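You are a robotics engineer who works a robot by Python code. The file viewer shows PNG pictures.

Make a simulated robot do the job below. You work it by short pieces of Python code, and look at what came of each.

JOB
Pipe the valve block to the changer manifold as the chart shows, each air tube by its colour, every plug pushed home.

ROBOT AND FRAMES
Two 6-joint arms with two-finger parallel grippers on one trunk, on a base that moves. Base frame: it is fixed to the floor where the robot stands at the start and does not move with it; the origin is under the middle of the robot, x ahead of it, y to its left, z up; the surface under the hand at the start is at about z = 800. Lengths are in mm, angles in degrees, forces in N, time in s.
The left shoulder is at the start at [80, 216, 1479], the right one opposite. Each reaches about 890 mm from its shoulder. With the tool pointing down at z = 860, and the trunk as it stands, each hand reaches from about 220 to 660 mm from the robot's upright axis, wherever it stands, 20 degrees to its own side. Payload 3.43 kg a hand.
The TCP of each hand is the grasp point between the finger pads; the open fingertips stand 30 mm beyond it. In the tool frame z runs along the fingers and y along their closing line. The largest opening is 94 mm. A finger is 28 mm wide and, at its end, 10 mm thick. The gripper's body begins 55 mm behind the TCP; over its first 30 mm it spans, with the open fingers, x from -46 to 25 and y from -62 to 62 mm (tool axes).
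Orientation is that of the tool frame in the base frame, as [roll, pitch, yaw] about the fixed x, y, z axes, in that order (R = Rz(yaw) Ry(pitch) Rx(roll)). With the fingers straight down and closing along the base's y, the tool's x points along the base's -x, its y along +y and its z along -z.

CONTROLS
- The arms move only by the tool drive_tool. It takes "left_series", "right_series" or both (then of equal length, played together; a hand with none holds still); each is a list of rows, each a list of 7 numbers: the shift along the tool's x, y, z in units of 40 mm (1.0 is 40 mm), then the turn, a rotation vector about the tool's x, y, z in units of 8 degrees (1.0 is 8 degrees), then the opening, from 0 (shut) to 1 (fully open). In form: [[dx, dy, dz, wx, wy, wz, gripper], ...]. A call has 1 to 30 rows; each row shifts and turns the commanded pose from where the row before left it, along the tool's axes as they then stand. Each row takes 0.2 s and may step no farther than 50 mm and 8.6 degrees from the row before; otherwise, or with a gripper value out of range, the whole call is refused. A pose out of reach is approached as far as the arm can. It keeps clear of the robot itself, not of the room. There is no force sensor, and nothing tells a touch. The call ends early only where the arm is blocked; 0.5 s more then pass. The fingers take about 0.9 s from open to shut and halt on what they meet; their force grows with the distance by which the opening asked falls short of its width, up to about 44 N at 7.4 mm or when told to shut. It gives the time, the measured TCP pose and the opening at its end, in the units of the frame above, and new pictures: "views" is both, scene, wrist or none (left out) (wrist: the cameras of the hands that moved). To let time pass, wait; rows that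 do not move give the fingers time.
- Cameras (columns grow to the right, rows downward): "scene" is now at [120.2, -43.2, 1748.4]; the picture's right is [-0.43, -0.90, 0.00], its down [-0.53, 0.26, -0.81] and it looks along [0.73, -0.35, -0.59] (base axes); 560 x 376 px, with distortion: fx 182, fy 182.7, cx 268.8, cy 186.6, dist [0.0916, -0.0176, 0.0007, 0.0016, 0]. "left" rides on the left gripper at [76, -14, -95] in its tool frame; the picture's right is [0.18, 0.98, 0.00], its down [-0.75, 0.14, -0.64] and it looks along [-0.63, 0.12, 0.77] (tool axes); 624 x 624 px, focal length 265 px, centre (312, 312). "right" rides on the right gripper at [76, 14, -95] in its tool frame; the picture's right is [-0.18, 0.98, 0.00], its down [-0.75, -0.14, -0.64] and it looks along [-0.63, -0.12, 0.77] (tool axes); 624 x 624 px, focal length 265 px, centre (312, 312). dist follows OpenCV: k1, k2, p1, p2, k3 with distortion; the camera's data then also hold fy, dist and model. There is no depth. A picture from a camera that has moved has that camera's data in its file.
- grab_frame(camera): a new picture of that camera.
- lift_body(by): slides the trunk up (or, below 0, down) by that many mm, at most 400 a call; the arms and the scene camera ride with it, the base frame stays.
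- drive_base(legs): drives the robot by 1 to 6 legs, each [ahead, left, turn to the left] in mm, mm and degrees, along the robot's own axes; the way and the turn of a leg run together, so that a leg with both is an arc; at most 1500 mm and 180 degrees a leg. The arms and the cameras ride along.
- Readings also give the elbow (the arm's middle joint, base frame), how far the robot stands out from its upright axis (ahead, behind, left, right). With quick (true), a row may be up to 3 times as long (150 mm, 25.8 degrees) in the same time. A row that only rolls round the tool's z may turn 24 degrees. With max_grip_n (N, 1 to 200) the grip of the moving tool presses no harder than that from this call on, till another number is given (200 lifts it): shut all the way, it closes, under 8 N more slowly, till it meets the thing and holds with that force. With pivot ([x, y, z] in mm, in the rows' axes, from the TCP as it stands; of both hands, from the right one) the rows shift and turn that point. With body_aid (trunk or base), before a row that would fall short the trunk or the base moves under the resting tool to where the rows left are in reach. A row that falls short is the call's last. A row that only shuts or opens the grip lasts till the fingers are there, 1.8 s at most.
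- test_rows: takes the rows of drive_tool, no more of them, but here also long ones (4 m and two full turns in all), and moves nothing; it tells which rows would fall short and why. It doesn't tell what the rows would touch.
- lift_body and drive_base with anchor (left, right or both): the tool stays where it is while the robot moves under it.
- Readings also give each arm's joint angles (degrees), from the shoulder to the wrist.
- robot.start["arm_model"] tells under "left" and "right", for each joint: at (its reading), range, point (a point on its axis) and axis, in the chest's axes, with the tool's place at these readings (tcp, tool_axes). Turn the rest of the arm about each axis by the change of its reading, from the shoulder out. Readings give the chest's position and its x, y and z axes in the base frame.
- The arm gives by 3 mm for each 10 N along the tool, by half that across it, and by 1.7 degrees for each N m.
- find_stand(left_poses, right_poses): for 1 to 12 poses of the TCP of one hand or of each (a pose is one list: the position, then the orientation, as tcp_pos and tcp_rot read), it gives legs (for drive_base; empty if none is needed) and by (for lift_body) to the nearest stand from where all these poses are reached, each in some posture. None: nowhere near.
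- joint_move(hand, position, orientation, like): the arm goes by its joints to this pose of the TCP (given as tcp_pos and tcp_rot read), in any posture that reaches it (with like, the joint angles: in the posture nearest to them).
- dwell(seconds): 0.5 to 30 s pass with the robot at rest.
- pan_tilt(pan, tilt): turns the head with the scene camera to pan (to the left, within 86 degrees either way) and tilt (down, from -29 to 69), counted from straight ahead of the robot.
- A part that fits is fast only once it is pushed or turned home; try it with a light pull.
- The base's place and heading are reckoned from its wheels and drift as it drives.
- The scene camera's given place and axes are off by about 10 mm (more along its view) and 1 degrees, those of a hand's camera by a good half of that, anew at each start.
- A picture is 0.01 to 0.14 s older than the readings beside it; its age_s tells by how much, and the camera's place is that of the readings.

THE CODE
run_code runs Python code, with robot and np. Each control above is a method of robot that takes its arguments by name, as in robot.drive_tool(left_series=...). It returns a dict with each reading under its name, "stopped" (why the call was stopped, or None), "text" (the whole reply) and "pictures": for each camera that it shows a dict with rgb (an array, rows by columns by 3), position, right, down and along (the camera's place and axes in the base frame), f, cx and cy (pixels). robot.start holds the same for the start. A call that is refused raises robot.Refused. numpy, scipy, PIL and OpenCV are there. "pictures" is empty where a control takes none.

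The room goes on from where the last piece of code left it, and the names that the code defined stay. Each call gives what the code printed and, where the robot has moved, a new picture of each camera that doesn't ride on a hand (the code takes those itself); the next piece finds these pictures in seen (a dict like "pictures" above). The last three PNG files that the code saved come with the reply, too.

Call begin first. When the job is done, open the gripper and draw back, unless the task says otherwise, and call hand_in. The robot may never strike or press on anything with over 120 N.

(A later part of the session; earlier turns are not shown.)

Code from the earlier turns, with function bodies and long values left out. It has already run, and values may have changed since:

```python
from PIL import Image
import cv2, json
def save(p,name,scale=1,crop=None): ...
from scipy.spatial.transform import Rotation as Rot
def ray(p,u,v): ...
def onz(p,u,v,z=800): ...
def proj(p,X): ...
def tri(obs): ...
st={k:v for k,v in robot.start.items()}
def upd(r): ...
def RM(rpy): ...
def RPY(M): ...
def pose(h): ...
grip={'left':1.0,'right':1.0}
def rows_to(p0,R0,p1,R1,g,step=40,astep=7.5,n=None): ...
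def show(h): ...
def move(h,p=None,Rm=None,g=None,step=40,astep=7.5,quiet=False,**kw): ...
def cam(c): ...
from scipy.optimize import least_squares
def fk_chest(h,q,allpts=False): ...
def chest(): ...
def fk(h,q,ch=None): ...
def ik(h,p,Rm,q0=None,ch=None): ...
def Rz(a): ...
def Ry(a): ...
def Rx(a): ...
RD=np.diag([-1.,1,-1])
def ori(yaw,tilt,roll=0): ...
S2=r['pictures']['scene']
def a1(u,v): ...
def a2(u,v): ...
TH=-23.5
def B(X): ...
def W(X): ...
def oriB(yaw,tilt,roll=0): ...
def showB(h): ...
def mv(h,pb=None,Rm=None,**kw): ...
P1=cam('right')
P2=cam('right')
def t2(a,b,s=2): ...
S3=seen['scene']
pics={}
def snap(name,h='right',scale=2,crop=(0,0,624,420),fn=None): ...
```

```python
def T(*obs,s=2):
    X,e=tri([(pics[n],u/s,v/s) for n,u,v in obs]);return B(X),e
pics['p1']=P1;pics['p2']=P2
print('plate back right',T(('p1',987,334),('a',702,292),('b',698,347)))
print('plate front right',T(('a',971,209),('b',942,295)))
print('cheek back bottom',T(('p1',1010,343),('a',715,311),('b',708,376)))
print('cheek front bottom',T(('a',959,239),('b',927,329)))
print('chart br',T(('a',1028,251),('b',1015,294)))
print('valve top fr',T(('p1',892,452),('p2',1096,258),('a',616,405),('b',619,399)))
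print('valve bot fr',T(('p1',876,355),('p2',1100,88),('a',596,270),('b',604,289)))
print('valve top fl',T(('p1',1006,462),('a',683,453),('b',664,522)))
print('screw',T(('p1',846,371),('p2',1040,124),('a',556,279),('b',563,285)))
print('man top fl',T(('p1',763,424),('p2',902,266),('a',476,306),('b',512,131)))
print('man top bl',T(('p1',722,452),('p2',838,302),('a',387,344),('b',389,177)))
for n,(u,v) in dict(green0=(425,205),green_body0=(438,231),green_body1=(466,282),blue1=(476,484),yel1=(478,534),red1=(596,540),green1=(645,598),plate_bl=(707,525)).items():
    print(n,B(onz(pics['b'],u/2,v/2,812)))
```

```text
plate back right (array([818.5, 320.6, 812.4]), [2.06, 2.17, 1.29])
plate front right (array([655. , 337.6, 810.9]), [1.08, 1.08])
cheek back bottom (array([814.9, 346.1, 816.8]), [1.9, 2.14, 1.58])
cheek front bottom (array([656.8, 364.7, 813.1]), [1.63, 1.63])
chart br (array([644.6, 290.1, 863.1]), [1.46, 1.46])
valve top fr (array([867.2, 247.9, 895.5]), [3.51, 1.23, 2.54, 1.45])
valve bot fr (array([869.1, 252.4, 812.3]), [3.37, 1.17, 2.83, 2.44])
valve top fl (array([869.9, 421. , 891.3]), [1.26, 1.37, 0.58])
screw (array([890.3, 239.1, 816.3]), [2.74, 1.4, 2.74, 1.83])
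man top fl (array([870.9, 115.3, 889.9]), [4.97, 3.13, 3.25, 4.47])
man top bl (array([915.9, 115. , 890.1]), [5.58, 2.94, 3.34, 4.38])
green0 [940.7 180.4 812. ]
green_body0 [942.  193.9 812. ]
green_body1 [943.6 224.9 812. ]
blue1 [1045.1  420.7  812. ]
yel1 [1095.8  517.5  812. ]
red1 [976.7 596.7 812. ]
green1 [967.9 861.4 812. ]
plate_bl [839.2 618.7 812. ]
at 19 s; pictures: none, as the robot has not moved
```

```python
views=[([800,60,1040],oriB(50,25)),([780,20,960],oriB(15,40)),([760,-30,960],oriB(0,45,40)),([760,60,960],oriB(10,45,-40)),([770,150,980],oriB(40,40,0))]
for pb,o in views: print(ik('right',W(pb),o))
for i,(pb,o) in enumerate(views):
    mv('right',pb,o);snap('c%d'%i,fn='tmp.png')
def mont(names,fn='m.png',crop=(0,0,624,420),cols=2,scale=1):
    ims=[Image.fromarray(np.asarray(pics[n]['rgb']).astype(np.uint8)).crop(crop) for n in names]
    if scale!=1: ims=[i.resize((int(i.width*scale),int(i.height*scale)),Image.LANCZOS) for i in ims]
    w,h=ims[0].size;M=Image.new('RGB',(w*cols,h*((len(ims)+cols-1)//cols)))
    for i,im in enumerate(ims): M.paste(im,(w*(i%cols),h*(i//cols)))
    M.save(fn)
import os;os.remove('tmp.png')
mont(['c%d'%i for i in range(5)])
```

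```text
(array([-37.8,  33.1,   0. ,  68.9,   5.4, -77.6, -12.6]), 5.927481248296482e-12)
(array([-43.8,  19.2,   0. ,  71.6, -21.5, -56.4,  34.8]), 3.524497225688948e-12)
(array([-45.7,  12.7,   0. ,  78.7, 145.1,  61.3, -85.9]), 3.0578944060765393e-13)
(array([-50.9,  21.7,   0. ,  65.7, -34. , -55.3,  12.1]), 3.2344186000372825e-13)
(array([-48.8,  32.5,   0. ,  53.9,  -7.3, -47. ,  11.4]), 2.580041961621397e-13)
right B [ 797.1   61.  1040.8] x [-0.583, -0.689, -0.431] z [0.278, 0.329, -0.903] gap 94.1 q [-38.0, 32.6, 0.0, 69.8, 5.4, -77.4, -12.3] t 20.6
right B [780.8  18.4 959.6] x [-0.738, -0.205, -0.643] z [0.619, 0.172, -0.766] gap 94.1 q [-43.5, 19.4, 0.0, 71.3, -21.1, -55.9, 34.1] t 22.2
right B [760.2 -28.7 960.6] x [-0.537, 0.647, -0.542] z [0.708, -0.003, -0.706] gap 94.1 q [-45.9, 13.2, 0.0, 78.3, -35.2, -61.6, 94.7] t 24.2
right B [759.6  61.6 960.9] x [-0.419, -0.734, -0.534] z [0.693, 0.122, -0.71] gap 94.1 q [-50.9, 21.9, 0.0, 65.6, -33.6, -55.6, 11.3] t 26.9
right B [769.6 148.5 980.7] x [-0.589, -0.489, -0.644] z [0.496, 0.411, -0.765] gap 94.1 q [-48.7, 32.4, 0.0, 54.1, -7.5, -47.0, 11.7] t 28.2
at 28 s; pictures: scene, m.png
```

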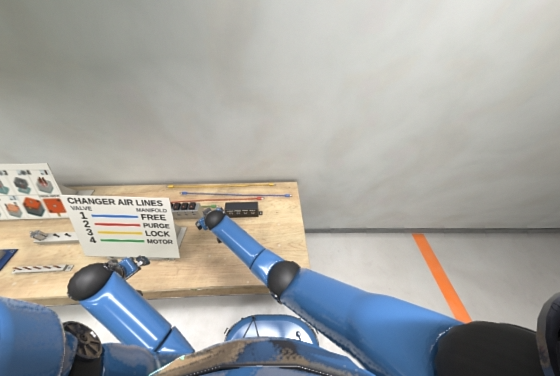

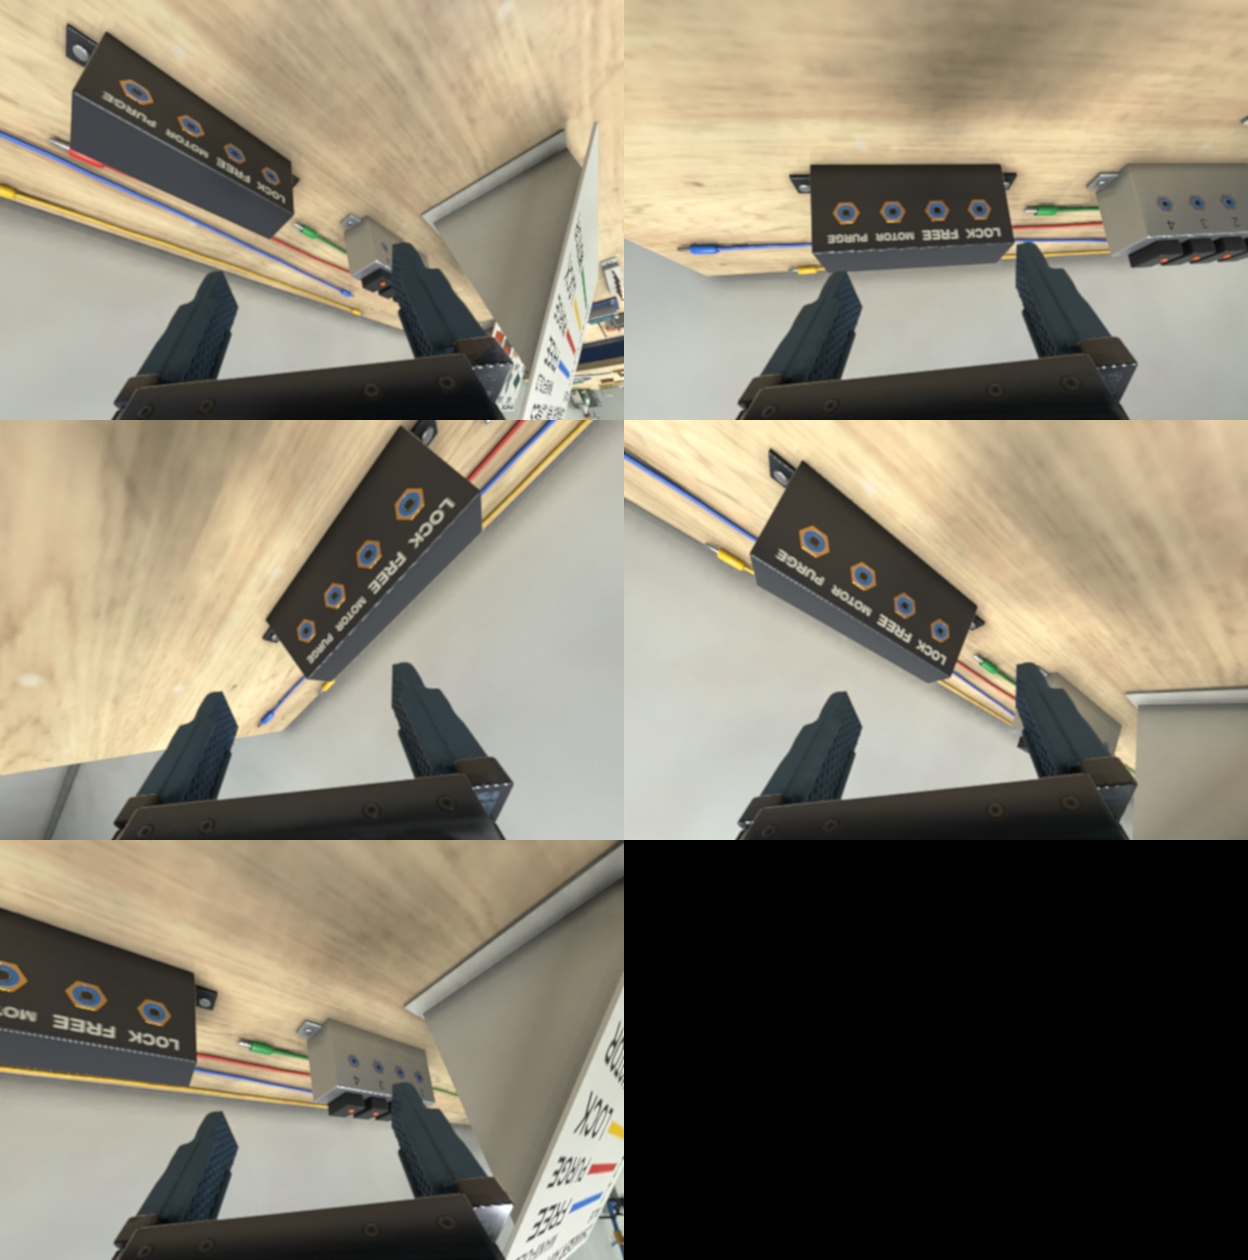

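```python
from scipy import ndimage as ndi
def camR(p): return np.array([p['right'],p['down'],p['along']],float).T
for n in ['a','b','c0','c1','c2','c3','c4']:
    p=pics[n];t,Rt=p['tcp']
    print(n,np.round(Rt.T@(p['position']-t),2).tolist(),np.round(RPY(Rt.T@camR(p)),2).tolist(),p['f'])
def rings(p,thr=18):
    im=np.asarray(p['rgb']).astype(float)
    bl=im[...,2]-im[...,0]
    bl=cv2.resize(bl,None,fx=4,fy=4,interpolation=cv2.INTER_CUBIC)
    m=bl>thr;f=ndi.binary_fill_holes(m);lab,n=ndi.label(f);out=[]
    for i,sl in enumerate(ndi.find_objects(lab)):
        mm=lab[sl]==i+1;a=mm.sum()/16
        if a<15 or a>6000: continue
        ys,xs=np.nonzero(mm)
        cov=np.cov(xs,ys);ell=4*np.pi*np.sqrt(max(np.linalg.det(cov),1e-9))/16
        if abs(a/ell-1)>0.04: continue
        out.append(((xs.mean()+sl[1].start+.5)/4,(ys.mean()+sl[0].start+.5)/4,a,1-m[sl][mm].mean()))
    return np.array(out)
ports0={'purge':[866,-30,860],'motor':[866,8,860],'free':[866,46,860],'lock':[866,84,860],'v4':[866,278,860],'v3':[866,316,860],'v2':[866,354,860],'v1':[866,392,860]}
for n in ['p1','p2','a','c0','c1','c2','c3','c4']:
    rr=rings(pics[n]);print(n)
    for k,X in ports0.items():
        uv=proj(pics[n],W(X));d=np.linalg.norm(rr[:,:2]-uv,axis=1);j=d.argmin()
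        if d[j]<25: print('  ',k,uv,np.round(rr[j],2).tolist())
```

```text
a [75.78, 14.77, -94.19] [-39.97, -0.09, 100.7] 264.8
b [76.24, 15.49, -93.27] [-40.04, -0.03, 100.74] 264.8
c0 [76.56, 14.56, -94.57] [-39.91, 0.05, 100.61] 264.8
c1 [76.63, 16.1, -93.8] [-39.95, -0.07, 100.77] 264.8
c2 [76.28, 14.61, -95.29] [-39.87, -0.16, 100.67] 264.8
c3 [77.46, 13.68, -94.94] [-39.95, 0.0, 100.5] 264.8
c4 [77.36, 15.88, -94.82] [-39.92, -0.11, 100.59] 264.8
p1
   purge [287.9 172.1] [282.43, 169.78, 77.75, 0.19]
   motor [317. 178.] [312.47, 176.05, 68.12, 0.11]
   free [343.  183.2] [339.36, 181.64, 52.94, 0.07]
   lock [366.4 187.9] [363.38, 186.87, 36.81, 0.1]
p2
   purge [316.4  93. ] [309.73, 91.16, 253.69, 0.27]
   motor [358.7  93.1] [353.13, 91.84, 217.38, 0.25]
   free [396.8  93.1] [392.27, 92.35, 181.12, 0.25]
   lock [431.4  93.2] [427.74, 93.0, 153.25, 0.24]
   v4 [567.4  93.3] [565.13, 95.32, 84.5, 0.13]
   v3 [588.1  93.4] [586.36, 95.54, 75.38, 0.14]
   v2 [607.4  93.4] [606.42, 95.76, 67.5, 0.09]
   v1 [625.4  93.4] [606.42, 95.76, 67.5, 0.09]
a
   free [143.   28.3] [150.15, 31.74, 431.5, 0.34]
   lock [200.2  80.4] [205.03, 82.26, 205.12, 0.3]
c0
   purge [132.3  90. ] [136.84, 92.02, 184.94, 0.31]
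   motor [188.  124.6] [191.29, 126.06, 126.31, 0.26]
   free [232.7 152.3] [235.03, 153.58, 91.88, 0.22]
c1
   purge [224.5 218.7] [222.24, 213.07, 192.25, 0.24]
   motor [271.4 216.7] [268.83, 211.7, 180.25, 0.22]
   free [316.  214.9] [313.18, 210.46, 174.75, 0.19]
   lock [358.5 213.2] [355.49, 209.3, 157.69, 0.19]
   v4 [547.7 205.4] [541.01, 204.34, 113.81, 0.19]
   v3 [580.1 204. ] [573.55, 203.4, 113.75, 0.15]
   v2 [611.2 202.8] [604.77, 202.59, 110.31, 0.13]
c2
   purge [314.9 208.1] [306.3, 211.0, 137.19, 0.21]
   motor [344.2 171.6] [334.78, 176.0, 179.75, 0.24]
   free [379.2 128. ] [368.6, 134.49, 250.06, 0.23]
   lock [421.7  75.3] [409.5, 84.35, 335.12, 0.27]
c3
   purge [185.3 122.4] [190.31, 121.67, 311.25, 0.27]
   motor [235.3 157.9] [239.48, 156.51, 235.25, 0.25]
   free [277.2 187.7] [280.87, 185.82, 191.25, 0.2]
   lock [312.8 213. ] [316.22, 210.87, 148.75, 0.17]
c4
   free [ 75.6 161.1] [86.65, 156.03, 393.62, 0.28]
   lock [145.4 176.9] [154.37, 172.6, 281.06, 0.24]
   v3 [376.5 229.4] [378.51, 227.63, 51.69, 0.11]
   v2 [398.1 234.3] [400.18, 232.78, 40.06, 0.03]
   v1 [417.3 238.6] [419.26, 237.54, 31.81, 0.0]
at 28 s; pictures: none, as the robot has not moved
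```

```python
np.set_printoptions(precision=2,suppress=True)
for i in range(3):
    r=upd(robot.dwell(seconds=0.5));p=cam('right');t,Rt=pose('right')
    print(st['right_tcp_pos'],st['right_tcp_rot'],st['right_joint angles'],st['chest position'],p['position'],Rt.T@(p['position']-t),RPY(Rt.T@camR(p)))
r=upd(robot.drive_tool(right_series=[[0,0,0,0,0,0,1]]*2,views='wrist'));p=r['pictures']['right'];t,Rt=pose('right')
print(st['right_tcp_pos'],st['right_tcp_rot'],p['position'],Rt.T@(p['position']-t),RPY(Rt.T@camR(p)))
r=upd(robot.drive_tool(right_series=[[0,0,-.5,0,0,0,1]]*1,views='wrist'));p=r['pictures']['right'];t,Rt=pose('right')
print(st['right_tcp_pos'],st['right_tcp_rot'],p['position'],Rt.T@(p['position']-t),RPY(Rt.T@camR(p)))
for i in range(3):
    r=upd(robot.dwell(seconds=0.5));p=cam('right');t,Rt=pose('right')
    print(st['right_tcp_pos'],st['right_tcp_rot'],st['right_joint angles'],st['chest position'],p['position'],Rt.T@(p['position']-t),RPY(Rt.T@camR(p)))
```

```text
[765.1, -170.8, 980.5] [-180.0, 40.0, -163.7] [-48.7, 32.4, 0.0, 54.2, -7.5, -47.0, 11.7] [161.7, -204.4, 1479.6] [ 645.2 -189.1 1003.2] [ 77.5   16.09 -94.66] [-40.03  -0.16 100.62]
[765.1, -171.2, 980.2] [-179.9, 40.0, -163.7] [-48.7, 32.4, 0.0, 54.3, -7.5, -47.1, 11.6] [161.6, -204.5, 1479.6] [ 645.6 -190.7 1004.3] [ 76.56  14.66 -95.73] [-40.1    0.08 100.58]
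[764.9, -171.2, 980.2] [-179.9, 40.0, -163.7] [-48.7, 32.4, 0.0, 54.3, -7.5, -47.2, 11.6] [161.4, -204.5, 1479.6] [ 645.4 -190.7 1004.3] [ 76.56  14.66 -95.73] [-40.09   0.08 100.58]
[765.0, -171.2, 980.2] [-179.9, 40.0, -163.7] [ 645.4 -190.7 1004.3] [ 76.64  14.68 -95.79] [-40.09   0.07 100.58]
[751.6, -174.3, 994.4] [-179.9, 40.0, -163.7] [ 633.8 -193.5 1017.7] [ 75.76  14.47 -94.01] [-40.04   0.04 100.63]
[751.5, -174.4, 994.6] [-179.9, 40.0, -163.7] [-48.9, 29.1, 0.0, 62.4, -7.2, -52.0, 11.1] [161.0, -204.7, 1479.6] [ 633.7 -193.6 1017.8] [ 75.83  14.47 -93.94] [-40.06   0.04 100.64]
[751.8, -174.3, 994.4] [-179.9, 40.0, -163.7] [-48.9, 29.1, 0.0, 62.4, -7.2, -52.0, 11.1] [161.4, -204.5, 1479.6] [ 634.  -193.5 1017.7] [ 75.76  14.47 -94.01] [-40.04   0.04 100.64]
[751.9, -174.3, 994.3] [-179.9, 40.0, -163.7] [-48.9, 29.1, 0.0, 62.4, -7.2, -52.0, 11.1] [161.6, -204.5, 1479.6] [ 634.1 -193.5 1017.6] [ 75.76  14.47 -94.01] [-40.03   0.03 100.64]
at 33 s; pictures: scene
```

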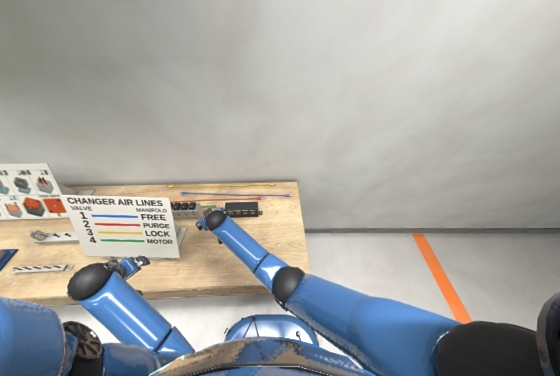

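```python
NOM={'right':(np.array([76.4,14.8,-94.6]),RM([-40.0,0,100.62])),'left':(np.array([76.4,-14.8,-94.6]),RM([-40.0,0,79.38]))}
def toolpose(p):
    h=p.get('hand','right');c,Rc=NOM[h]
    U,_,Vt=np.linalg.svd(camR(p));R1=U@Vt@Rc.T;t1=np.array(p['position'])-R1@c
    if 'tcp' in p:
        t2,R2=p['tcp'];Rm=R1@Rot.from_rotvec(.5*Rot.from_matrix(R1.T@R2).as_rotvec()).as_matrix()
        return (np.array(p['position'])-Rm@c+t2)/2,Rm
    return t1,R1
def collect(names,pts,tol=14):
    obs=[]
    for n in names:
        rr=rings(pics[n])
        if len(rr)==0: continue
        for k,X in pts.items():
            uv=proj(pics[n],W(X));d=np.linalg.norm(rr[:,:2]-uv,axis=1);j=d.argmin()
            if d[j]<tol and rr[j,3]>0.08 and rr[j,2]>50 and 12<rr[j,0]<612 and rr[j,1]>12: obs.append((n,k,rr[j,0],rr[j,1]))
    return obs
names=['p1','p2','a','c0','c1','c2','c3','c4']
obs=collect(names,ports0,15.5)
def BA(obs,pts0,h='right',fitf=False,sp=.5,sr=.08,spx=.25):
    names=sorted({o[0] for o in obs});keys=sorted({o[1] for o in obs})
    tp={n:toolpose(pics[n]) for n in names};c0,Rc0=NOM[h]
    def unpack(x): return x[:3],x[3:6],x[6],x[7:7+3*len(keys)].reshape(-1,3),x[7+3*len(keys):].reshape(-1,6)
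    def f(x):
        dc,dr,df,P,D=unpack(x);Rc=Rc0@Rot.from_rotvec(np.radians(dr)).as_matrix();res=[];cp={}
        for i,n in enumerate(names):
            t,Rt=tp[n];Rt=Rt@Rot.from_rotvec(np.radians(D[i,3:])).as_matrix();cp[n]=(t+D[i,:3]+Rt@(c0+dc),Rt@Rc)
        for n,k,u,v in obs:
            o,Rw=cp[n];X=Rw.T@(W(P[keys.index(k)])-o)
            res+=[(312+(264.8+df)*X[0]/X[2]-u)/spx,(312+(264.8+df)*X[1]/X[2]-v)/spx]
        return np.r_[res,dc/5,dr/.7,df/(3 if fitf else .01),(D[:,:3]/sp).ravel(),(D[:,3:]/sr).ravel()]
    x0=np.r_[np.zeros(7),np.array([pts0[k] for k in keys],float).ravel(),np.zeros(6*len(names))]
    s=least_squares(f,x0,loss='soft_l1',f_scale=2);dc,dr,df,P,D=unpack(s.x)
    sd=np.sqrt(np.diag(np.linalg.inv(s.jac.T@s.jac)))
    print('dc',dc,'dr',dr,'df',round(df,2),'sd',sd[:7],'rms px',np.sqrt(np.mean(s.fun[:2*len(obs)]**2))*spx)
    for k,X in zip(keys,P): print(k,X)
    print('D rms',np.sqrt((D**2).mean(0)))
    return (c0+dc,Rc0@Rot.from_rotvec(np.radians(dr)).as_matrix(),264.8+df),dict(zip(keys,P))
obs=[o for o in obs if o[1]!='v1']
cal,P=BA(obs,ports0);cal2,P2_=BA(obs,ports0,fitf=True)
```

```text
dc [ 9.96  1.38 -5.64] dr [-0.37  0.51 -0.65] df 0.0 sd [1.11 0.81 0.99 0.19 0.19 0.17 0.01] rms px 0.14282006667612748
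free [867.5   45.68 849.32]
lock [867.11  85.52 849.42]
motor [867.87   5.82 849.34]
purge [868.33 -34.05 849.28]
v2 [864.69 366.2  850.11]
v3 [865.57 326.83 849.82]
v4 [865.02 285.42 850.26]
D rms [0.31 0.31 0.36 0.03 0.03 0.13]
dc [10.35  0.99 -6.62] dr [-0.19  0.55 -0.6 ] df 2.05 sd [1.13 0.85 1.21 0.23 0.19 0.17 1.48] rms px 0.1380935043343804
free [867.66  45.58 849.1 ]
lock [867.21  85.47 849.28]
motor [867.96   5.74 849.17]
purge [868.39 -34.13 849.12]
v2 [864.69 365.51 850.13]
v3 [865.5  326.1  849.86]
v4 [864.98 284.82 850.27]
D rms [0.27 0.27 0.4  0.03 0.02 0.13]
at 33 s; pictures: none, as the robot has not moved
```

```python
np.set_printoptions(precision=1,suppress=True)
CAL={'right':cal,'left':(NOM['left'][0],NOM['left'][1],264.8)}
def cp(p):
    if isinstance(p,str): p=pics[p]
    if 'dist' in p: return p
    t,Rt=toolpose(p);c,Rc,f=CAL[p.get('hand','right')];Rw=Rt@Rc
    return dict(rgb=p['rgb'],position=t+Rt@c,right=Rw[:,0],down=Rw[:,1],along=Rw[:,2],f=f,cx=312,cy=312)
def T(*obs,s=2):
    X,e=tri([(cp(n),u/s,v/s) for n,u,v in obs]);return B(X),e
def Z(n,u,v,z=800,s=2): return B(onz(cp(n),u/s,v/s,z))
print('plate back right',T(('p1',987,334),('a',702,292),('b',698,347),('c0',846,432),('c4',810,336)))
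print('plate front right',T(('a',971,209),('b',942,295)))
print('cheek back bottom',T(('p1',1010,343),('a',715,311),('b',708,376)))
print('cheek front bottom',T(('a',959,239),('b',927,329)))
print('cheek apex',T(('p1',1126,596),('c0',1060,790)))
print('chart br',T(('a',1028,251),('b',1015,294),('c0',1193,243)))
print('valve top fr',T(('p1',892,452),('p2',1096,258),('a',616,405),('b',619,399)))
print('valve bot fr',T(('p1',876,355),('p2',1100,88),('a',596,270),('b',604,289)))
print('valve top fl',T(('p1',1006,462),('a',683,453),('b',664,522)))
print('screw',T(('p1',846,371),('p2',1040,124),('a',556,279),('b',563,285)))
print('man top fl',T(('p1',763,424),('p2',902,266),('a',476,306),('b',512,131)))
print('man top bl',T(('p1',722,452),('p2',838,302),('a',387,344),('b',389,177)))
print('man top fr',T(('p1',520,389),('p2',566,280)))
print('sol',T(('a',615,450),('b',609,461),('p1',903,481),('p2',1092,304)))
for n,(a,b) in dict(blue=((127,339),(80,240)),red=((424,375),(438,222)),yel=((315,430),(327,302)),corner=((108,413),(100,313))).items(): print(n,T(('p1',*a),('p2',*b)))
for n,(u,v) in dict(green0=(425,205),green_body0=(438,231),green_body1=(466,282),blue1=(476,484),yel1=(478,534),red1=(596,540),green1=(645,598),plate_bl=(707,525)).items():
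    print(n,Z('b',u,v,806))
# chart top right corner: scene + p1
S3=seen['scene']
X,e=tri([(S3,60+655/6,170+168/6),(cp('p1'),1079/2,723/2)]);print('chart tr',B(X),e)
# cheek back edge in plane w=const
def onw(n,u,v,w,s=2):
    o,d=ray(cp(n),u/s,v/s);o=B(o);d=B(d);return o+d*(w-o[1])/d[1]
print(onw('p1',1126,596,358),onw('p1',1075,490,358),onw('c0',980,640,358))
```

```text
plate back right (array([814.9, 327.3, 802. ]), [0.77, 0.7, 1.73, 1.41, 0.93])
plate front right (array([648.5, 332.7, 803.6]), [0.53, 0.53])
cheek back bottom (array([810.7, 354.3, 805.7]), [0.95, 0.53, 0.59])
cheek front bottom (array([649.8, 360.8, 805.7]), [1.03, 1.03])
cheek apex (array([ 798.3,  456. , 1049.7]), [19.58, 19.58])
chart br (array([636.7, 285.5, 855.5]), [0.82, 1.11, 0.51])
valve top fr (array([865.9, 256.7, 885.8]), [3.18, 3.16, 0.37, 2.22])
valve bot fr (array([868.1, 259. , 800.5]), [0.41, 0.86, 1.03, 1.35])
valve top fl (array([867.4, 437.1, 882.4]), [1.97, 2.68, 1.48])
screw (array([890.2, 245.5, 804.8]), [0.71, 0.93, 0.97, 2.36])
man top fl (array([869.2, 115.4, 882.1]), [0.85, 0.93, 0.81, 1.07])
man top bl (array([915.9, 115.7, 883. ]), [1.41, 1.7, 0.88, 1.4])
man top fr (array([877.4, -61.2, 879.6]), [1.35, 1.35])
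sol (array([882. , 287.8, 904.7]), [0.89, 2.03, 1.53, 1.1])
blue (array([1016. , -267.2,  803.7]), [0.36, 0.36])
red (array([1012.5,  -90. ,  798.1]), [0.81, 0.81])
yel (array([1118.3, -168.1,  802.5]), [0.69, 0.69])
corner (array([1135.4, -310.7,  797.4]), [0.33, 0.33])
green0 [942.5 176.3 806. ]
green_body0 [943.7 190.2 806. ]
green_body1 [945.  222.2 806. ]
blue1 [1048.6  427.9  806. ]
yel1 [1101.   530.8  806. ]
red1 [975.7 609.7 806. ]
green1 [963.9 887.9 806. ]
plate_bl [832.9 627.7 806. ]
chart tr [ 790.5  276.5 1119.9] [8.56, 8.56]
[ 770.8  358.  1033.2] [788.1 358.  944.4] [786.7 358.  981.2]
at 33 s; pictures: none, as the robot has not moved
```

```python
for pb,o in [([700,-100,1040],oriB(20,35)),([520,-430,1000],oriB(0,15,0)),([480,-430,980],oriB(90,20,0))]: print(ik('right',W(pb),o))
mv('right',[700,-100,1040],oriB(20,35))
mv('right',[560,-430,1000],oriB(0,15,0));snap('d0',scale=1.5,crop=None)
mv('right',[520,-430,980],oriB(90,20,0));snap('d1',scale=1.5,crop=None)
```

```text
(array([-35.7,   0.2,   0. , 112.9,  -8.8, -79.2,  14.3]), 1.19533149658379e-12)
(array([ 29.2, -26.9,   0. , 134.1,   7.4, -94. , -28.3]), 4.980499888549292e-12)
(array([  42.3,  -20.2,    0. ,  124.5,   16.3, -115. , -126.9]), 9.321526931973743)
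right B [ 702.8 -103.4 1039.2] x [-0.769, -0.278, -0.575] z [0.538, 0.204, -0.818] gap 94.1 q [-34.9, 0.1, 0.0, 112.8, -8.0, -78.6, 13.6] t 34.4
right B [ 556.2 -426.3 1002.1] x [-0.966, -0.002, -0.257] z [0.257, 0.002, -0.966] gap 94.1 q [23.8, -21.4, 0.0, 131.0, 6.2, -95.9, -22.9] t 36.6
!! right hand out of reach, approached as far as the arm can: row 1 (row 1: the arm would meet the robot's body; short by 2.0 mm and 4.0 degrees)
right B [ 556.7 -427.1 1000.8] x [-0.965, -0.062, -0.255] z [0.255, 0.015, -0.967] gap 94.1 q [24.6, -21.3, 0.0, 130.7, 7.1, -96.1, -27.1] t 37.0
at 37 s; pictures: scene, d0.png, d1.png
```

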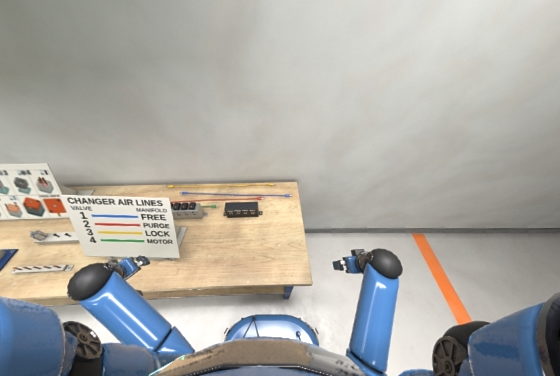

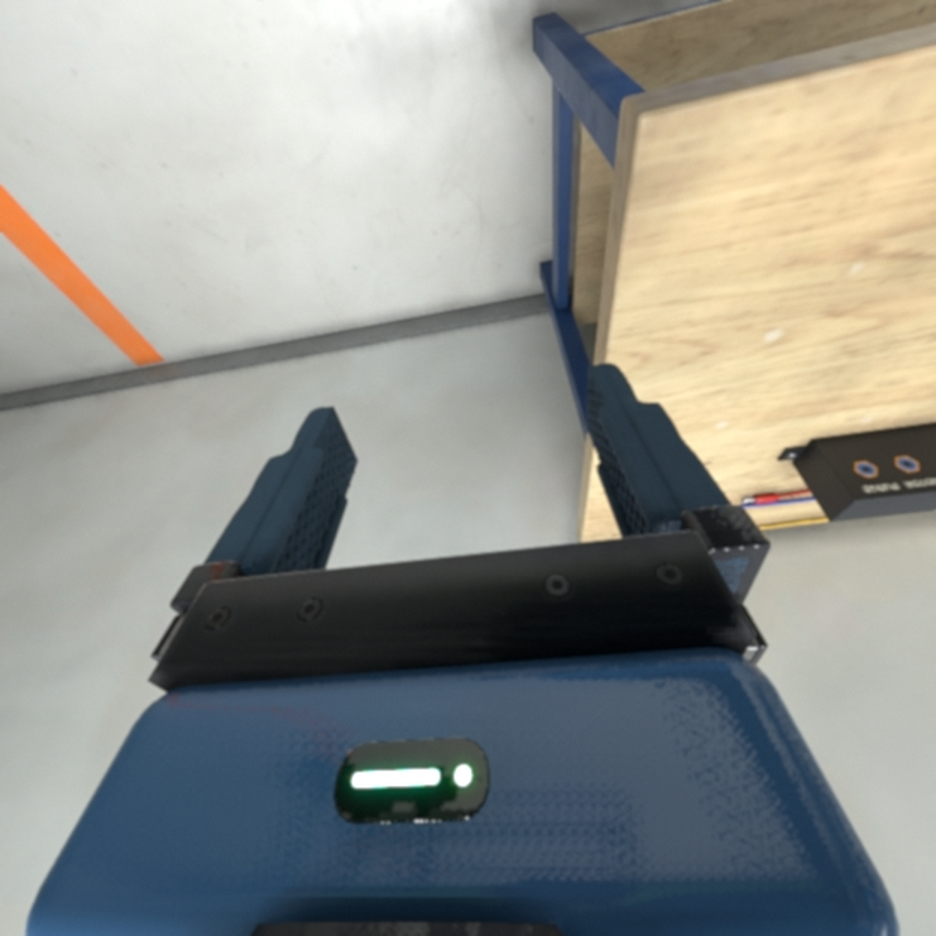

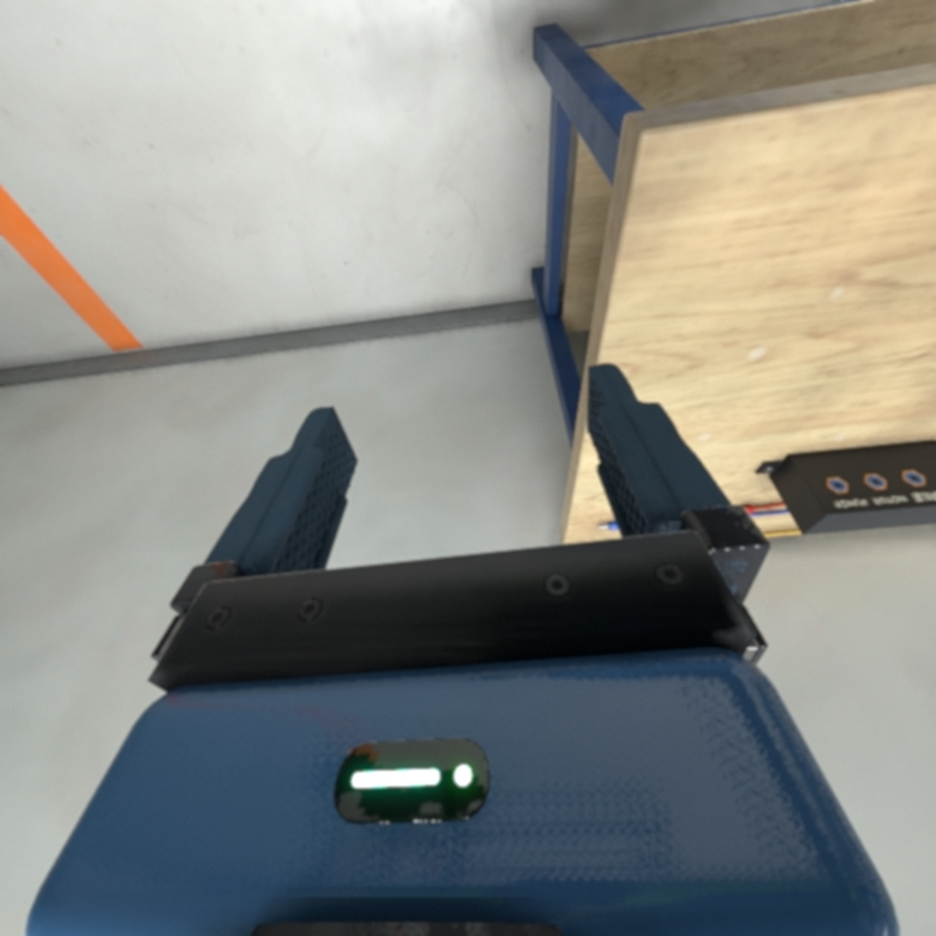

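```python
S4=seen['scene']
print('leg foot',Z('d0',535,20,0,1.5),Z('d0',555,13,0,1.5),'corner',Z('d0',636,108,800,1.5),Z('d0',936,52,800,1.5))
X,e=tri([(cp('d0'),584/1.5,36/1.5),(S2,708/2.5,688/2.5)]);print('shelf',B(X),e)
print('robot',B([*st['robot x, y, heading'][:2],0]))
for z in (100,250):
    print(z,[B(onz(S2,u/2.5,v/2.5,z))[:2]-[118.9,-120.3] for u,v in [(560,850),(575,815),(610,793),(680,786),(750,793),(780,820),(795,850)]])
def chB(u,w,hd,z): return W([u,w,z]),Rz(TH+hd)
def RB(xdir,phi=0,psi=0):
    # tool x heading xdir (deg, bench), fingers down; phi: roll about tool x, psi: pitch about tool y
    return Rz(TH+xdir+180)@RD@Rx(phi)@Ry(psi)
print(Rz(-TH)@RB(0,20))
tasks={'yel':([1110,-140,826],RB(-90)),'yel_t':([1110,-140,826],RB(-90,10)),'blue':([1016,-235,826],RB(-90)),'green':([944,205,826],RB(-90)),'v1':([850,399,871],RB(0,20)),'v1_0':([850,406,872],RB(0,0)),'purge':([850,-34,872],RB(0)),'lock':([850,86,872],RB(0)),'front':([680,50,826],RB(90))}
for c in [(250,-150,45,1280),(250,-120,35,1300),(260,-100,40,1250)]:
    print(c)
    for k,(pb,Rm) in tasks.items():
        best=min((ik('right',W(pb),Rm,[0,30,0,60,0,-90,j7],chB(*c)) for j7 in(-120,0,120)),key=lambda a:a[1])
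        print('  ',k,best[0],round(best[1],1),'elbow',B(fk('right',best[0],chB(*c))[2][3]))
```

```text
leg foot [ 598.8 -262.7    0. ] [ 596.4 -226.6    0. ] corner [ 526.8 -319.6  800. ] [ 531.  -171.9  800. ]
shelf [ 596.4 -232.5  290.2] [12.86, 12.86]
robot [ 234.3 -122.4    0. ]
100 [array([162.3, 295.6]), array([231.2, 266.1]), array([276.3, 173.6]), array([289.6, -25.8]), array([ 274.1, -224.2]), array([ 217.5, -298.5]), array([ 158.7, -327.1])]
250 [array([158.1, 268.1]), array([220.6, 241.3]), array([261.6, 157.4]), array([273.6, -23.7]), array([ 259.6, -203.7]), array([ 208.2, -271.2]), array([ 154.8, -297.2])]
[[ 1.   0.  -0. ]
 [ 0.  -0.9  0.3]
 [ 0.  -0.3 -0.9]]
(250, -150, 45, 1280)
   yel [ 35.7  63.1   0.   12.5  -0.  -72.6 -80.8] 15.5 elbow [ 794.4 -191.5 1149.5]
   yel_t [ 35.2  52.9   0.   32.3  -1.8 -75.4 -79.9] 0.0 elbow [ 765.7 -193.3 1091.2]
   blue [  43.9   35.1    0.    66.2   -0.  -101.3  -88.9] 0.0 elbow [ 697.5 -241.4 1005.1]
   green [  2.1  63.2   0.   12.5   0.  -72.3 -47.1] 17.4 elbow [ 707.9  -14.6 1149.7]
   v1 [ -11.    65.8    0.    12.5   12.3  -56.1 -128.2] 34.5 elbow [ 652.1   40.6 1165.8]
   v1_0 [ -14.    67.7    0.    12.5    0.   -66.  -121. ] 75.2 elbow [ 638.6   53.4 1177.1]
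   purge [  16.5   16.6    0.   102.5    0.  -115.  -151.5] 18.4 elbow [ 581.3 -179.8  943.6]
   lock [   4.7   29.     0.    85.     0.  -114.1 -139.7] 0.0 elbow [ 617.6 -111.4  981.3]
   front [  -8.3    4.4    0.   111.7    0.  -115.   143.2] 4.8 elbow [ 497.6 -194.2  921.7]
(250, -120, 35, 1300)
   yel [ 25.6  61.7   0.   12.5  -0.  -67.6 -80.6] 35.0 elbow [ 771.2 -196.1 1161.4]
   yel_t [ 25.1  60.9   0.   12.5  -1.9 -61.3 -79.4] 12.4 elbow [ 768.6 -193.5 1156.3]
   blue [ 33.4  39.2   0.   55.3  -0.  -94.5 -88.4] 0.0 elbow [ 696.7 -243.9 1043. ]
   green [ -7.1  61.7   0.   12.5   0.  -67.5 -47.9] 35.1 elbow [ 688.9  -25.3 1161.4]
   v1 [ -20.1   64.3    0.    12.5   12.6  -52.1 -129.5] 51.1 elbow [ 635.2   29.8 1176.3]
   v1_0 [ -23.    66.2    0.    12.5    0.   -62.1 -122. ] 90.2 elbow [ 622.8   42.8 1188. ]
   purge [   7.2   20.4    0.    94.9    0.  -115.  -152.2] 1.6 elbow [ 581.6 -175.7  973.6]
   lock [  -4.3   31.1    0.    77.7    0.  -108.9 -140.7] 0.0 elbow [ 608.5 -112.  1009.3]
   front [ -16.3    6.5    0.   105.9    0.  -112.4  141.3] 0.0 elbow [ 487.7 -190.1  944.3]
(260, -100, 40, 1250)
   yel [ 33.5  65.5   0.   12.5  -0.  -77.1 -83.5] 4.6 elbow [ 802.6 -175.  1134. ]
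   yel_t [ 33.1  49.6   0.   44.2  -1.2 -83.9 -83.1] 0.0 elbow [ 757.5 -178.2 1043.6]
   blue [  42.2   35.7    0.    70.5   -0.  -106.3  -92.2] 0.0 elbow [ 701.1 -223.1  977.6]
   green [ -0.9  57.6   0.   28.9   0.  -86.5 -49.2] 0.0 elbow [ 706.    -0.9 1087.2]
   v1 [ -14.3   68.3    0.    12.5   12.7  -63.5 -129.5] 7.8 elbow [ 664.    70.7 1150.9]
   v1_0 [ -17.8   70.     0.    12.5    0.   -72.8 -122.2] 49.5 elbow [ 647.9   84.9 1161.1]
   purge [  15.2   13.6    0.   110.3    0.  -115.  -155.3] 38.5 elbow [ 569.9 -163.1  906.8]
   lock [   2.5   25.4    0.    94.2    0.  -115.  -142.5] 21.9 elbow [609.6 -98.8 938.8]
   front [ -10.2   -0.7    0.   121.3    0.  -115.   140.2] 23.4 elbow [ 480.8 -188.7  887.4]
at 37 s; pictures: none, as the robot has not moved
```

```python
def chartpts():
    s=np.linspace(0,1,40)[:,None];pts=[]
    for w in np.arange(280,520,10): pts.append(np.array([637,w,855])*(1-s)+np.array([792,w,1122])*s)
    pts.append(np.array([812,355,805])*(1-s)+np.array([771,355,1040])*s)
    return np.vstack(pts)
CH=chartpts()
def segd(a,b,P):
    t=np.clip((P-a)@(b-a)/((b-a)@(b-a)),0,1);return np.linalg.norm(P-a-t[:,None]*(b-a),axis=1).min()
def clear(q,ch=None,h='right'):
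    p,Rm,pts=fk(h,q,ch);pts=np.array([B(x) for x in pts]);p=B(p);z=B(Rm[:,2])
    return segd(pts[4],pts[5],CH),segd(pts[5],p-55*z,CH),pts[3]
for c in [(228,-70,50,1250),(228,-70,50,1180),(228,-120,50,1200),(240,-120,65,1200),(240,-120,65,1280)]:
    print(c,'shoulder',B(fk('right',[0]*7,chB(*c))[2][1]))
    for phi in (15,22,30):
      for back in (0,22):
        Rm=RB(0,phi);p=W([850-back,406,850])-24*Rm[:,2]
        q,e=ik('right',p,Rm,[0,40,0,50,0,-70,-120],chB(*c));a,b,el=clear(q,chB(*c))
        print('  ',phi,back,q,round(e,1),'clear',round(a),round(b),'elbow',el)
```

```text
(228, -70, 50, 1250) shoulder [ 444.3 -147.6 1250.2]
   15 0 [  -0.6   55.6    0.    40.2    9.5  -84.2 -129.4] 0.0 clear 28 66 elbow [ 647.3   99.7 1076. ]
   15 22 [  -2.2   51.5    0.    48.3    9.1  -87.9 -127.2] 0.0 clear 17 47 elbow [ 632.4   94.6 1053.5]
   22 0 [   0.9   49.6    0.    50.3   14.3  -83.2 -130.5] 0.0 clear 46 62 elbow [ 641.    79.1 1043.8]
   22 22 [  -0.6   46.2    0.    56.8   13.8  -85.9 -128.3] 0.0 clear 34 42 elbow [ 626.7   74.6 1026.4]
   30 0 [   2.7   44.3    0.    58.    20.2  -80.  -132.3] 0.0 clear 67 58 elbow [ 634.2   57.9 1016.9]
   30 22 [   1.1   41.2    0.    63.7   19.4  -81.9 -130. ] 0.0 clear 53 37 elbow [ 620.    53.3 1002.2]
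(228, -70, 50, 1180) shoulder [ 444.3 -147.6 1180.2]
   15 0 [  -0.6   57.2    0.    49.5    9.5  -95.  -127.6] 0.0 clear 37 66 elbow [ 650.4  103.5 1015.3]
   15 22 [  -2.2   54.     0.    56.1    9.2  -98.  -125.6] 0.0 clear 25 47 elbow [637.5 101.1 997. ]
   22 0 [   0.9   52.1    0.    58.2   14.2  -93.3 -128. ] 0.0 clear 53 62 elbow [646.6  85.6 986.7]
   22 22 [  -0.6   49.2    0.    63.9   13.8  -95.6 -125.9] 0.0 clear 40 42 elbow [633.7  83.2 971.5]
   30 0 [   2.7   47.     0.    65.6   19.8  -89.7 -128.8] 0.0 clear 72 58 elbow [641.5  65.8 960.4]
   30 22 [   1.1   44.4    0.    70.7   19.2  -91.5 -126.6] 0.0 clear 58 37 elbow [628.6  63.2 947.1]
(228, -120, 50, 1200) shoulder [ 444.3 -197.6 1200.2]
   15 0 [  -3.3   73.3    0.    12.5    9.2  -72.8 -128.3] 5.2 clear 24 62 elbow [ 658.1   89.3 1131.5]
   15 22 [  -4.8   66.3    0.    27.1    8.7  -81.2 -125.6] 0.0 clear 16 47 elbow [ 644.2   85.9 1088.8]
   22 0 [  -1.9   62.3    0.    33.8   13.6  -78.9 -128.7] 0.0 clear 48 62 elbow [ 653.    68.6 1064.9]
   22 22 [  -3.5   57.6    0.    43.5   13.   -83.3 -126. ] 0.0 clear 36 42 elbow [ 638.4   64.2 1037.3]
   30 0 [  -0.3   54.6    0.    46.9   19.   -78.3 -129.7] 0.0 clear 70 58 elbow [ 646.8   46.4 1020.8]
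   30 22 [  -1.9   51.1    0.    53.9   18.2  -81.1 -127.1] 0.0 clear 56 37 elbow [ 632.9   42.7 1001.7]
(240, -120, 65, 1200) shoulder [ 469.  -139.  1200.2]
   15 0 [  13.1   51.1    0.    58.1    9.3  -97.2 -126. ] 0.0 clear 41 66 elbow [ 657.6  101.3 1001.5]
   15 22 [  11.5   48.4    0.    63.5    9.   -99.6 -124. ] 0.0 clear 29 47 elbow [644.8  98.7 987.3]
   22 0 [  14.7   46.5    0.    65.5   13.9  -94.6 -126.4] 0.0 clear 56 62 elbow [653.3  83.  977.7]
   22 22 [  13.    44.     0.    70.4   13.4  -96.5 -124.4] 0.0 clear 43 42 elbow [640.5  80.3 965.2]
   30 0 [  16.5   41.8    0.    71.9   19.4  -90.3 -127.4] 0.0 clear 74 58 elbow [647.5  62.6 954.8]
   30 22 [  14.8   39.4    0.    76.4   18.7  -91.8 -125.2] 0.0 clear 59 37 elbow [634.7  59.6 943.6]
(240, -120, 65, 1280) shoulder [ 469.  -139.  1280.2]
   15 0 [  13.1   48.9    0.    47.9    9.2  -85.  -128. ] 0.0 clear 31 66 elbow [ 652.8   95.2 1070.2]
   15 22 [  11.5   45.6    0.    54.3    8.9  -87.8 -125.9] 0.0 clear 19 47 elbow [ 638.4   90.1 1053.1]
   22 0 [  14.7   43.8    0.    56.1   14.   -82.8 -129.4] 0.0 clear 48 62 elbow [ 646.3   74.6 1044.2]
   22 22 [  13.    40.8    0.    61.6   13.4  -84.9 -127.2] 0.0 clear 35 42 elbow [ 632.2   69.7 1030.1]
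   30 0 [  16.5   38.9    0.    62.6   19.7  -78.8 -131.5] 0.0 clear 68 58 elbow [ 639.    53.  1021.4]
   30 22 [  14.8   36.1    0.    67.6   19.   -80.3 -129.1] 0.0 clear 54 37 elbow [ 624.9   47.9 1009.1]
at 37 s; pictures: none, as the robot has not moved
```

```python
mv('right',[620,-430,1060],oriB(0,25,0))
def baseB():
    x,y,h=st['robot x, y, heading'];b=B([x,y,0]);return b[0],b[1],h-TH
r=upd(robot.drive_base(legs=[[-8,35,0],[0,0,52]]))
print(baseB());print(r['text'])
r=upd(robot.pan_tilt(pan=-45,tilt=55))
showB('left');showB('right')
```

```text
right B [ 618.6 -429.1 1062.2] x [-0.906, 0.002, -0.424] z [0.424, -0.006, -0.906] gap 94.1 q [21.4, -14.1, 0.0, 134.4, 8.8, -96.7, -18.8] t 38.1
(np.float64(220.09900109486455), np.float64(-87.38329197874623), 51.8)
clock: 41.5
left_tcp_pos: [203.9, 388.7, 1050.8]
left_tcp_rot: [180.0, 25.1, -107.2]
left_finger_gap: 93.7
left_joint angles: [52.2, -13.1, 0.0, 131.4, 3.3, -93.5, -6.7]
left_elbow: [130.9, 12.3, 1117.5]
right_tcp_pos: [656.6, -252.1, 1061.2]
right_tcp_rot: [179.9, 25.4, -151.5]
right_finger_gap: 94.1
right_joint angles: [21.7, -14.3, 0.0, 134.4, 9.3, -96.2, -19.0]
right_elbow: [287.5, -327.4, 1118.1]
trunk travel left (down, up): [-811.0, 29.0]
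robot x, y, heading: [167.0, -167.9, 28.3]
stands out: [417.0, 401.0, 533.0, 370.0]
chest position: [169.0, -169.6, 1478.9]
chest axes: [[0.8807, 0.4738, -0.0002], [-0.4738, 0.8807, 0.0002], [0.0003, -0.0001, 1.0]]
head pan, tilt: [-0.1, 50.0]
left B [  32.1  438.  1050.7] x [0.099, -0.9, -0.424] z [-0.047, 0.422, -0.906] gap 93.7 q [52.2, -13.1, 0.0, 131.4, 3.2, -93.5, -6.7] t 43.0
right B [ 702.4   30.4 1061.3] x [-0.556, -0.712, -0.429] z [0.263, 0.339, -0.903] gap 94.1 q [21.7, -14.3, 0.0, 134.4, 9.3, -96.2, -19.0] t 43.0
at 43 s; pictures: scene
```

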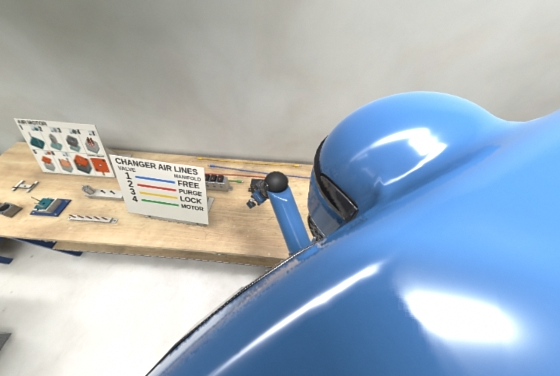

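```python
def aim(h,pb,target,roll=0,off=18):
    # tool pointing so that target is 'off' deg from tool z towards -x as seen from the camera; camera below
    pb=np.array(pb,float);target=np.array(target,float);Rm=None;c=pb
    for _ in range(6):
        d=target-c;yaw=np.degrees(np.arctan2(d[1],d[0]));tilt=np.degrees(np.arctan2(np.hypot(d[0],d[1]),-d[2]))
        Rm=oriB(yaw,tilt-off,roll);c=pb+B(Rm@CAL[h][0])
    return Rm
def test(h,pb,Rm):
    p0,R0=pose(h);rows=rows_to(p0,R0,W(pb),Rm,grip[h])
    if len(rows)>30: rows=rows_to(p0,R0,W(pb),Rm,grip[h],n=30)
    return robot.test_rows(**{h+'_series':rows})['text']
mv('left',[250,500,1100],oriB(60,40))
o=aim('left',[520,250,1120],[800,30,950],off=10);print(ik('left',W([520,250,1120]),o));print(test('left',[520,250,1120],o))
```

```text
!! left hand out of reach, approached as far as the arm can: row 1 (row 1: the arm would meet the robot's body; short by 34.0 mm and 6.0 degrees)
left B [  33.6  439.4 1050.4] x [0.093, -0.902, -0.423] z [-0.043, 0.42, -0.906] gap 93.7 q [51.9, -13.0, 0.0, 131.5, 3.3, -93.7, -6.8] t 43.3
(array([ -9. ,   3.8,   0. , 109.8,  60.9, -91. , -63.9]), 2.5760011618792533e-13)
left hand would fall short: row 1, 2, 3, 4, 5, 6 (row 1: the arm would meet the robot's body; short by 30.0 mm and 7.0 degrees; another posture of the arm reaches the last pose; with body_aid the robot looks for a place from which the rows are in reach)
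at 43 s; pictures: scene
```

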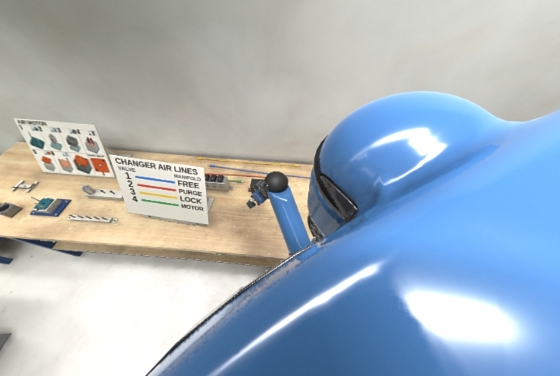

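```python
def play(h,poses,g=None,step=40,astep=7.5,**kw):
    if g is not None: grip[h]=g
    p0,R0=pose(h);rows=[]
    for p,Rm in poses:
        rows+=rows_to(p0,R0,p,Rm,grip[h],step,astep);p0,R0=p,Rm
    for i in range(0,len(rows),30):
        r=upd(robot.drive_tool(**{h+'_series':rows[i:i+30]},views='none',**kw))
        bad=[l for l in r['text'].split('\n') if 'reach' in l or 'block' in l or 'short' in l]
        for l in bad: print('!!',l)
        if r.get('stopped') or bad: break
    showB(h);return r
def jpath(h,qs,dq=4):
    q0=np.array(st[h+'_joint angles'],float);out=[]
    for q in qs:
        q=np.array(q,float);n=int(np.ceil(np.abs(q-q0).max()/dq))
        for i in range(1,n+1): out.append(fk(h,q0+(q-q0)*i/n)[:2])
        q0=q
    return out
pp=jpath('left',[[52,3,0,118,3,-90,-7],[-9,3.8,0,109.8,60.9,-91,-63.9]])
print(np.array([B(p) for p,_ in pp]))
play('left',pp)
snap('l0','left',scale=2)
```

```text
[[  27.   466.6 1054.2]
 [  19.7  494.7 1059.4]
 [  12.4  522.7 1066.5]
 [   5.2  550.4 1075.5]
 [  47.6  557.3 1073.2]
 [  90.5  560.1 1071.6]
 [ 133.3  558.7 1070.7]
 [ 175.6  553.4 1070.5]
 [ 217.   544.  1071.1]
 [ 257.   530.9 1072.3]
 [ 295.4  514.2 1074.3]
 [ 331.8  494.1 1076.9]
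 [ 365.8  470.9 1080.3]
 [ 397.1  445.  1084.3]
 [ 425.7  416.6 1088.9]
 [ 451.1  386.1 1094.1]
 [ 473.3  353.8 1099.9]
 [ 492.3  320.2 1106.2]
 [ 507.8  285.6 1113.1]
 [ 520.   250.3 1120.4]]
left B [ 522.8  251.3 1122.2] x [-0.369, 0.269, -0.889] z [0.724, -0.517, -0.457] gap 93.7 q [-9.5, 4.1, 0.0, 110.0, 60.2, -90.7, -63.3] t 51.7
at 52 s; pictures: scene, l0.png
```

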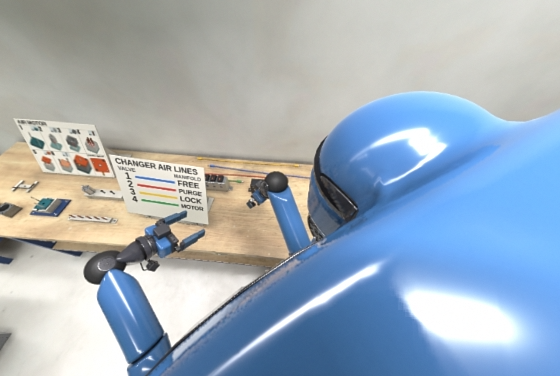

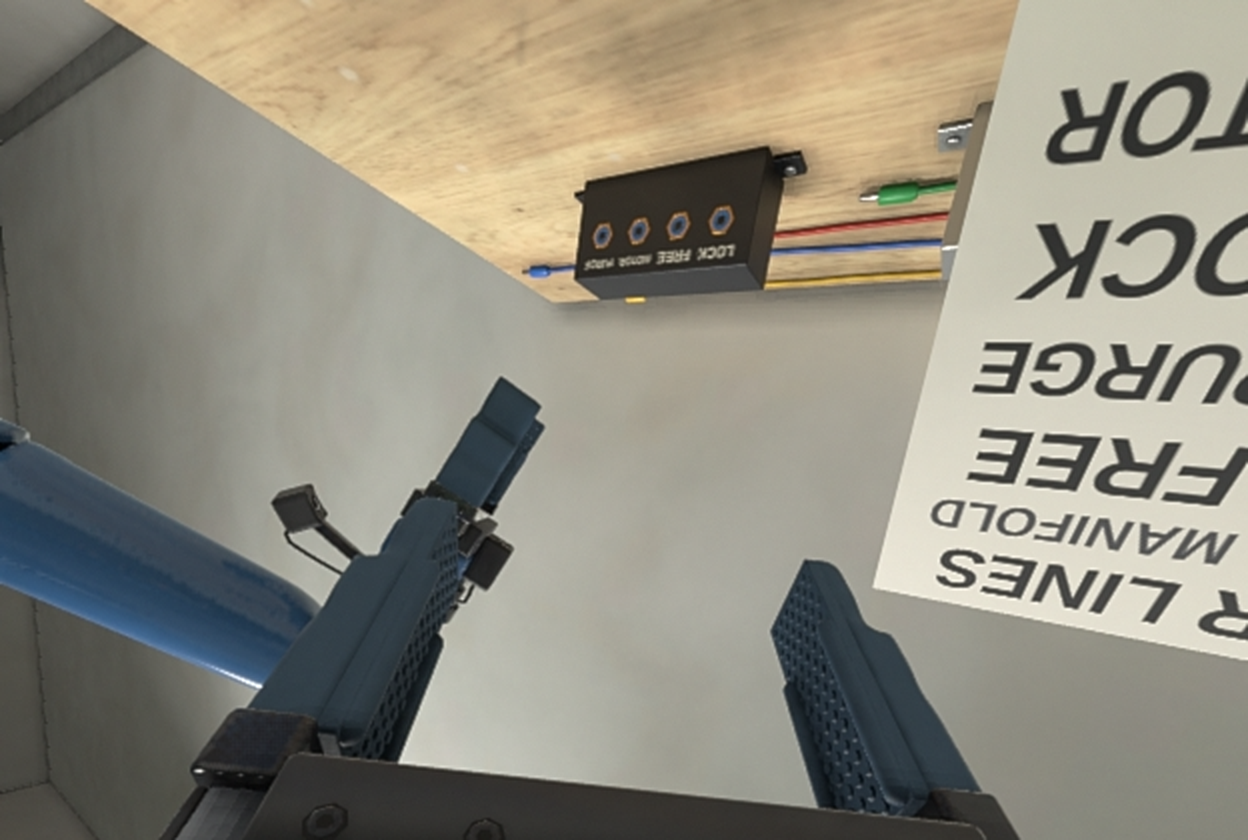

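```python
views=[([780,20,960],oriB(15,40)),([790,150,980],oriB(40,35,0)),([800,175,990],oriB(60,30,0)),([790,60,960],oriB(10,35,-45)),([790,0,960],oriB(10,35,50))]
for pb,o in views: 
    q,e=ik('right',W(pb),o);print(q,round(e),clear(q)[:2])
for i,(pb,o) in enumerate(views):
    mv('right',pb,o);upd(robot.dwell(seconds=.5));snap('e%d'%i,fn='tmp.png');snap('le%d'%i,'left',fn='tmp.png')
os.remove('tmp.png')
mont(['e%d'%i for i in range(5)]);mont(['le%d'%i for i in (0,2,3,4)],'m2.png',crop=(112,20,512,320),scale=1.6)
```

```text
[ 17.4 -15.8   0.  111.9 -14.5 -58.5  22.7] 0 (np.float64(316.9136960763414), np.float64(269.9137211890105))
[  9.7  -1.    0.  103.4  -1.2 -67.4   2.1] 0 (np.float64(225.52119903563658), np.float64(152.53183839499926))
[ 13.2   6.4   0.   98.3  10.8 -76.6 -21.4] 0 (np.float64(203.72747096108125), np.float64(134.17296889489583))
[ 11.4  -7.9   0.  106.9 -18.1 -68.8 -12.6] 0 (np.float64(262.3314262416279), np.float64(227.44669419772237))
[ 21.  -13.4   0.  111.9 -12.8 -65.8  72.5] 0 (np.float64(318.1648637620281), np.float64(287.0656681759884))
right B [779.5  20.9 959.5] x [-0.738, -0.198, -0.645] z [0.623, 0.169, -0.764] gap 94.1 q [17.3, -15.9, 0.0, 111.8, -14.6, -58.2, 23.0] t 53.4
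right B [788.3 150.3 977.9] x [-0.63, -0.525, -0.572] z [0.441, 0.365, -0.82] gap 94.1 q [9.4, -1.2, 0.0, 103.3, -1.6, -67.3, 2.7] t 55.2
right B [801.7 174.9 991.9] x [-0.426, -0.752, -0.503] z [0.255, 0.433, -0.864] gap 94.1 q [13.5, 6.4, 0.0, 98.8, 10.9, -76.9, -22.0] t 56.7
right B [790.9  59.8 962. ] x [-0.448, -0.799, -0.402] z [0.563, 0.097, -0.821] gap 94.1 q [11.5, -7.7, 0.0, 106.9, -18.1, -69.2, -12.9] t 58.6
right B [789.9   0.1 958.6] x [-0.651, 0.664, -0.368] z [0.562, 0.095, -0.822] gap 94.1 q [21.0, -13.5, 0.0, 111.7, -13.0, -65.7, 72.8] t 62.2
at 63 s; pictures: scene, m.png, m2.png
```

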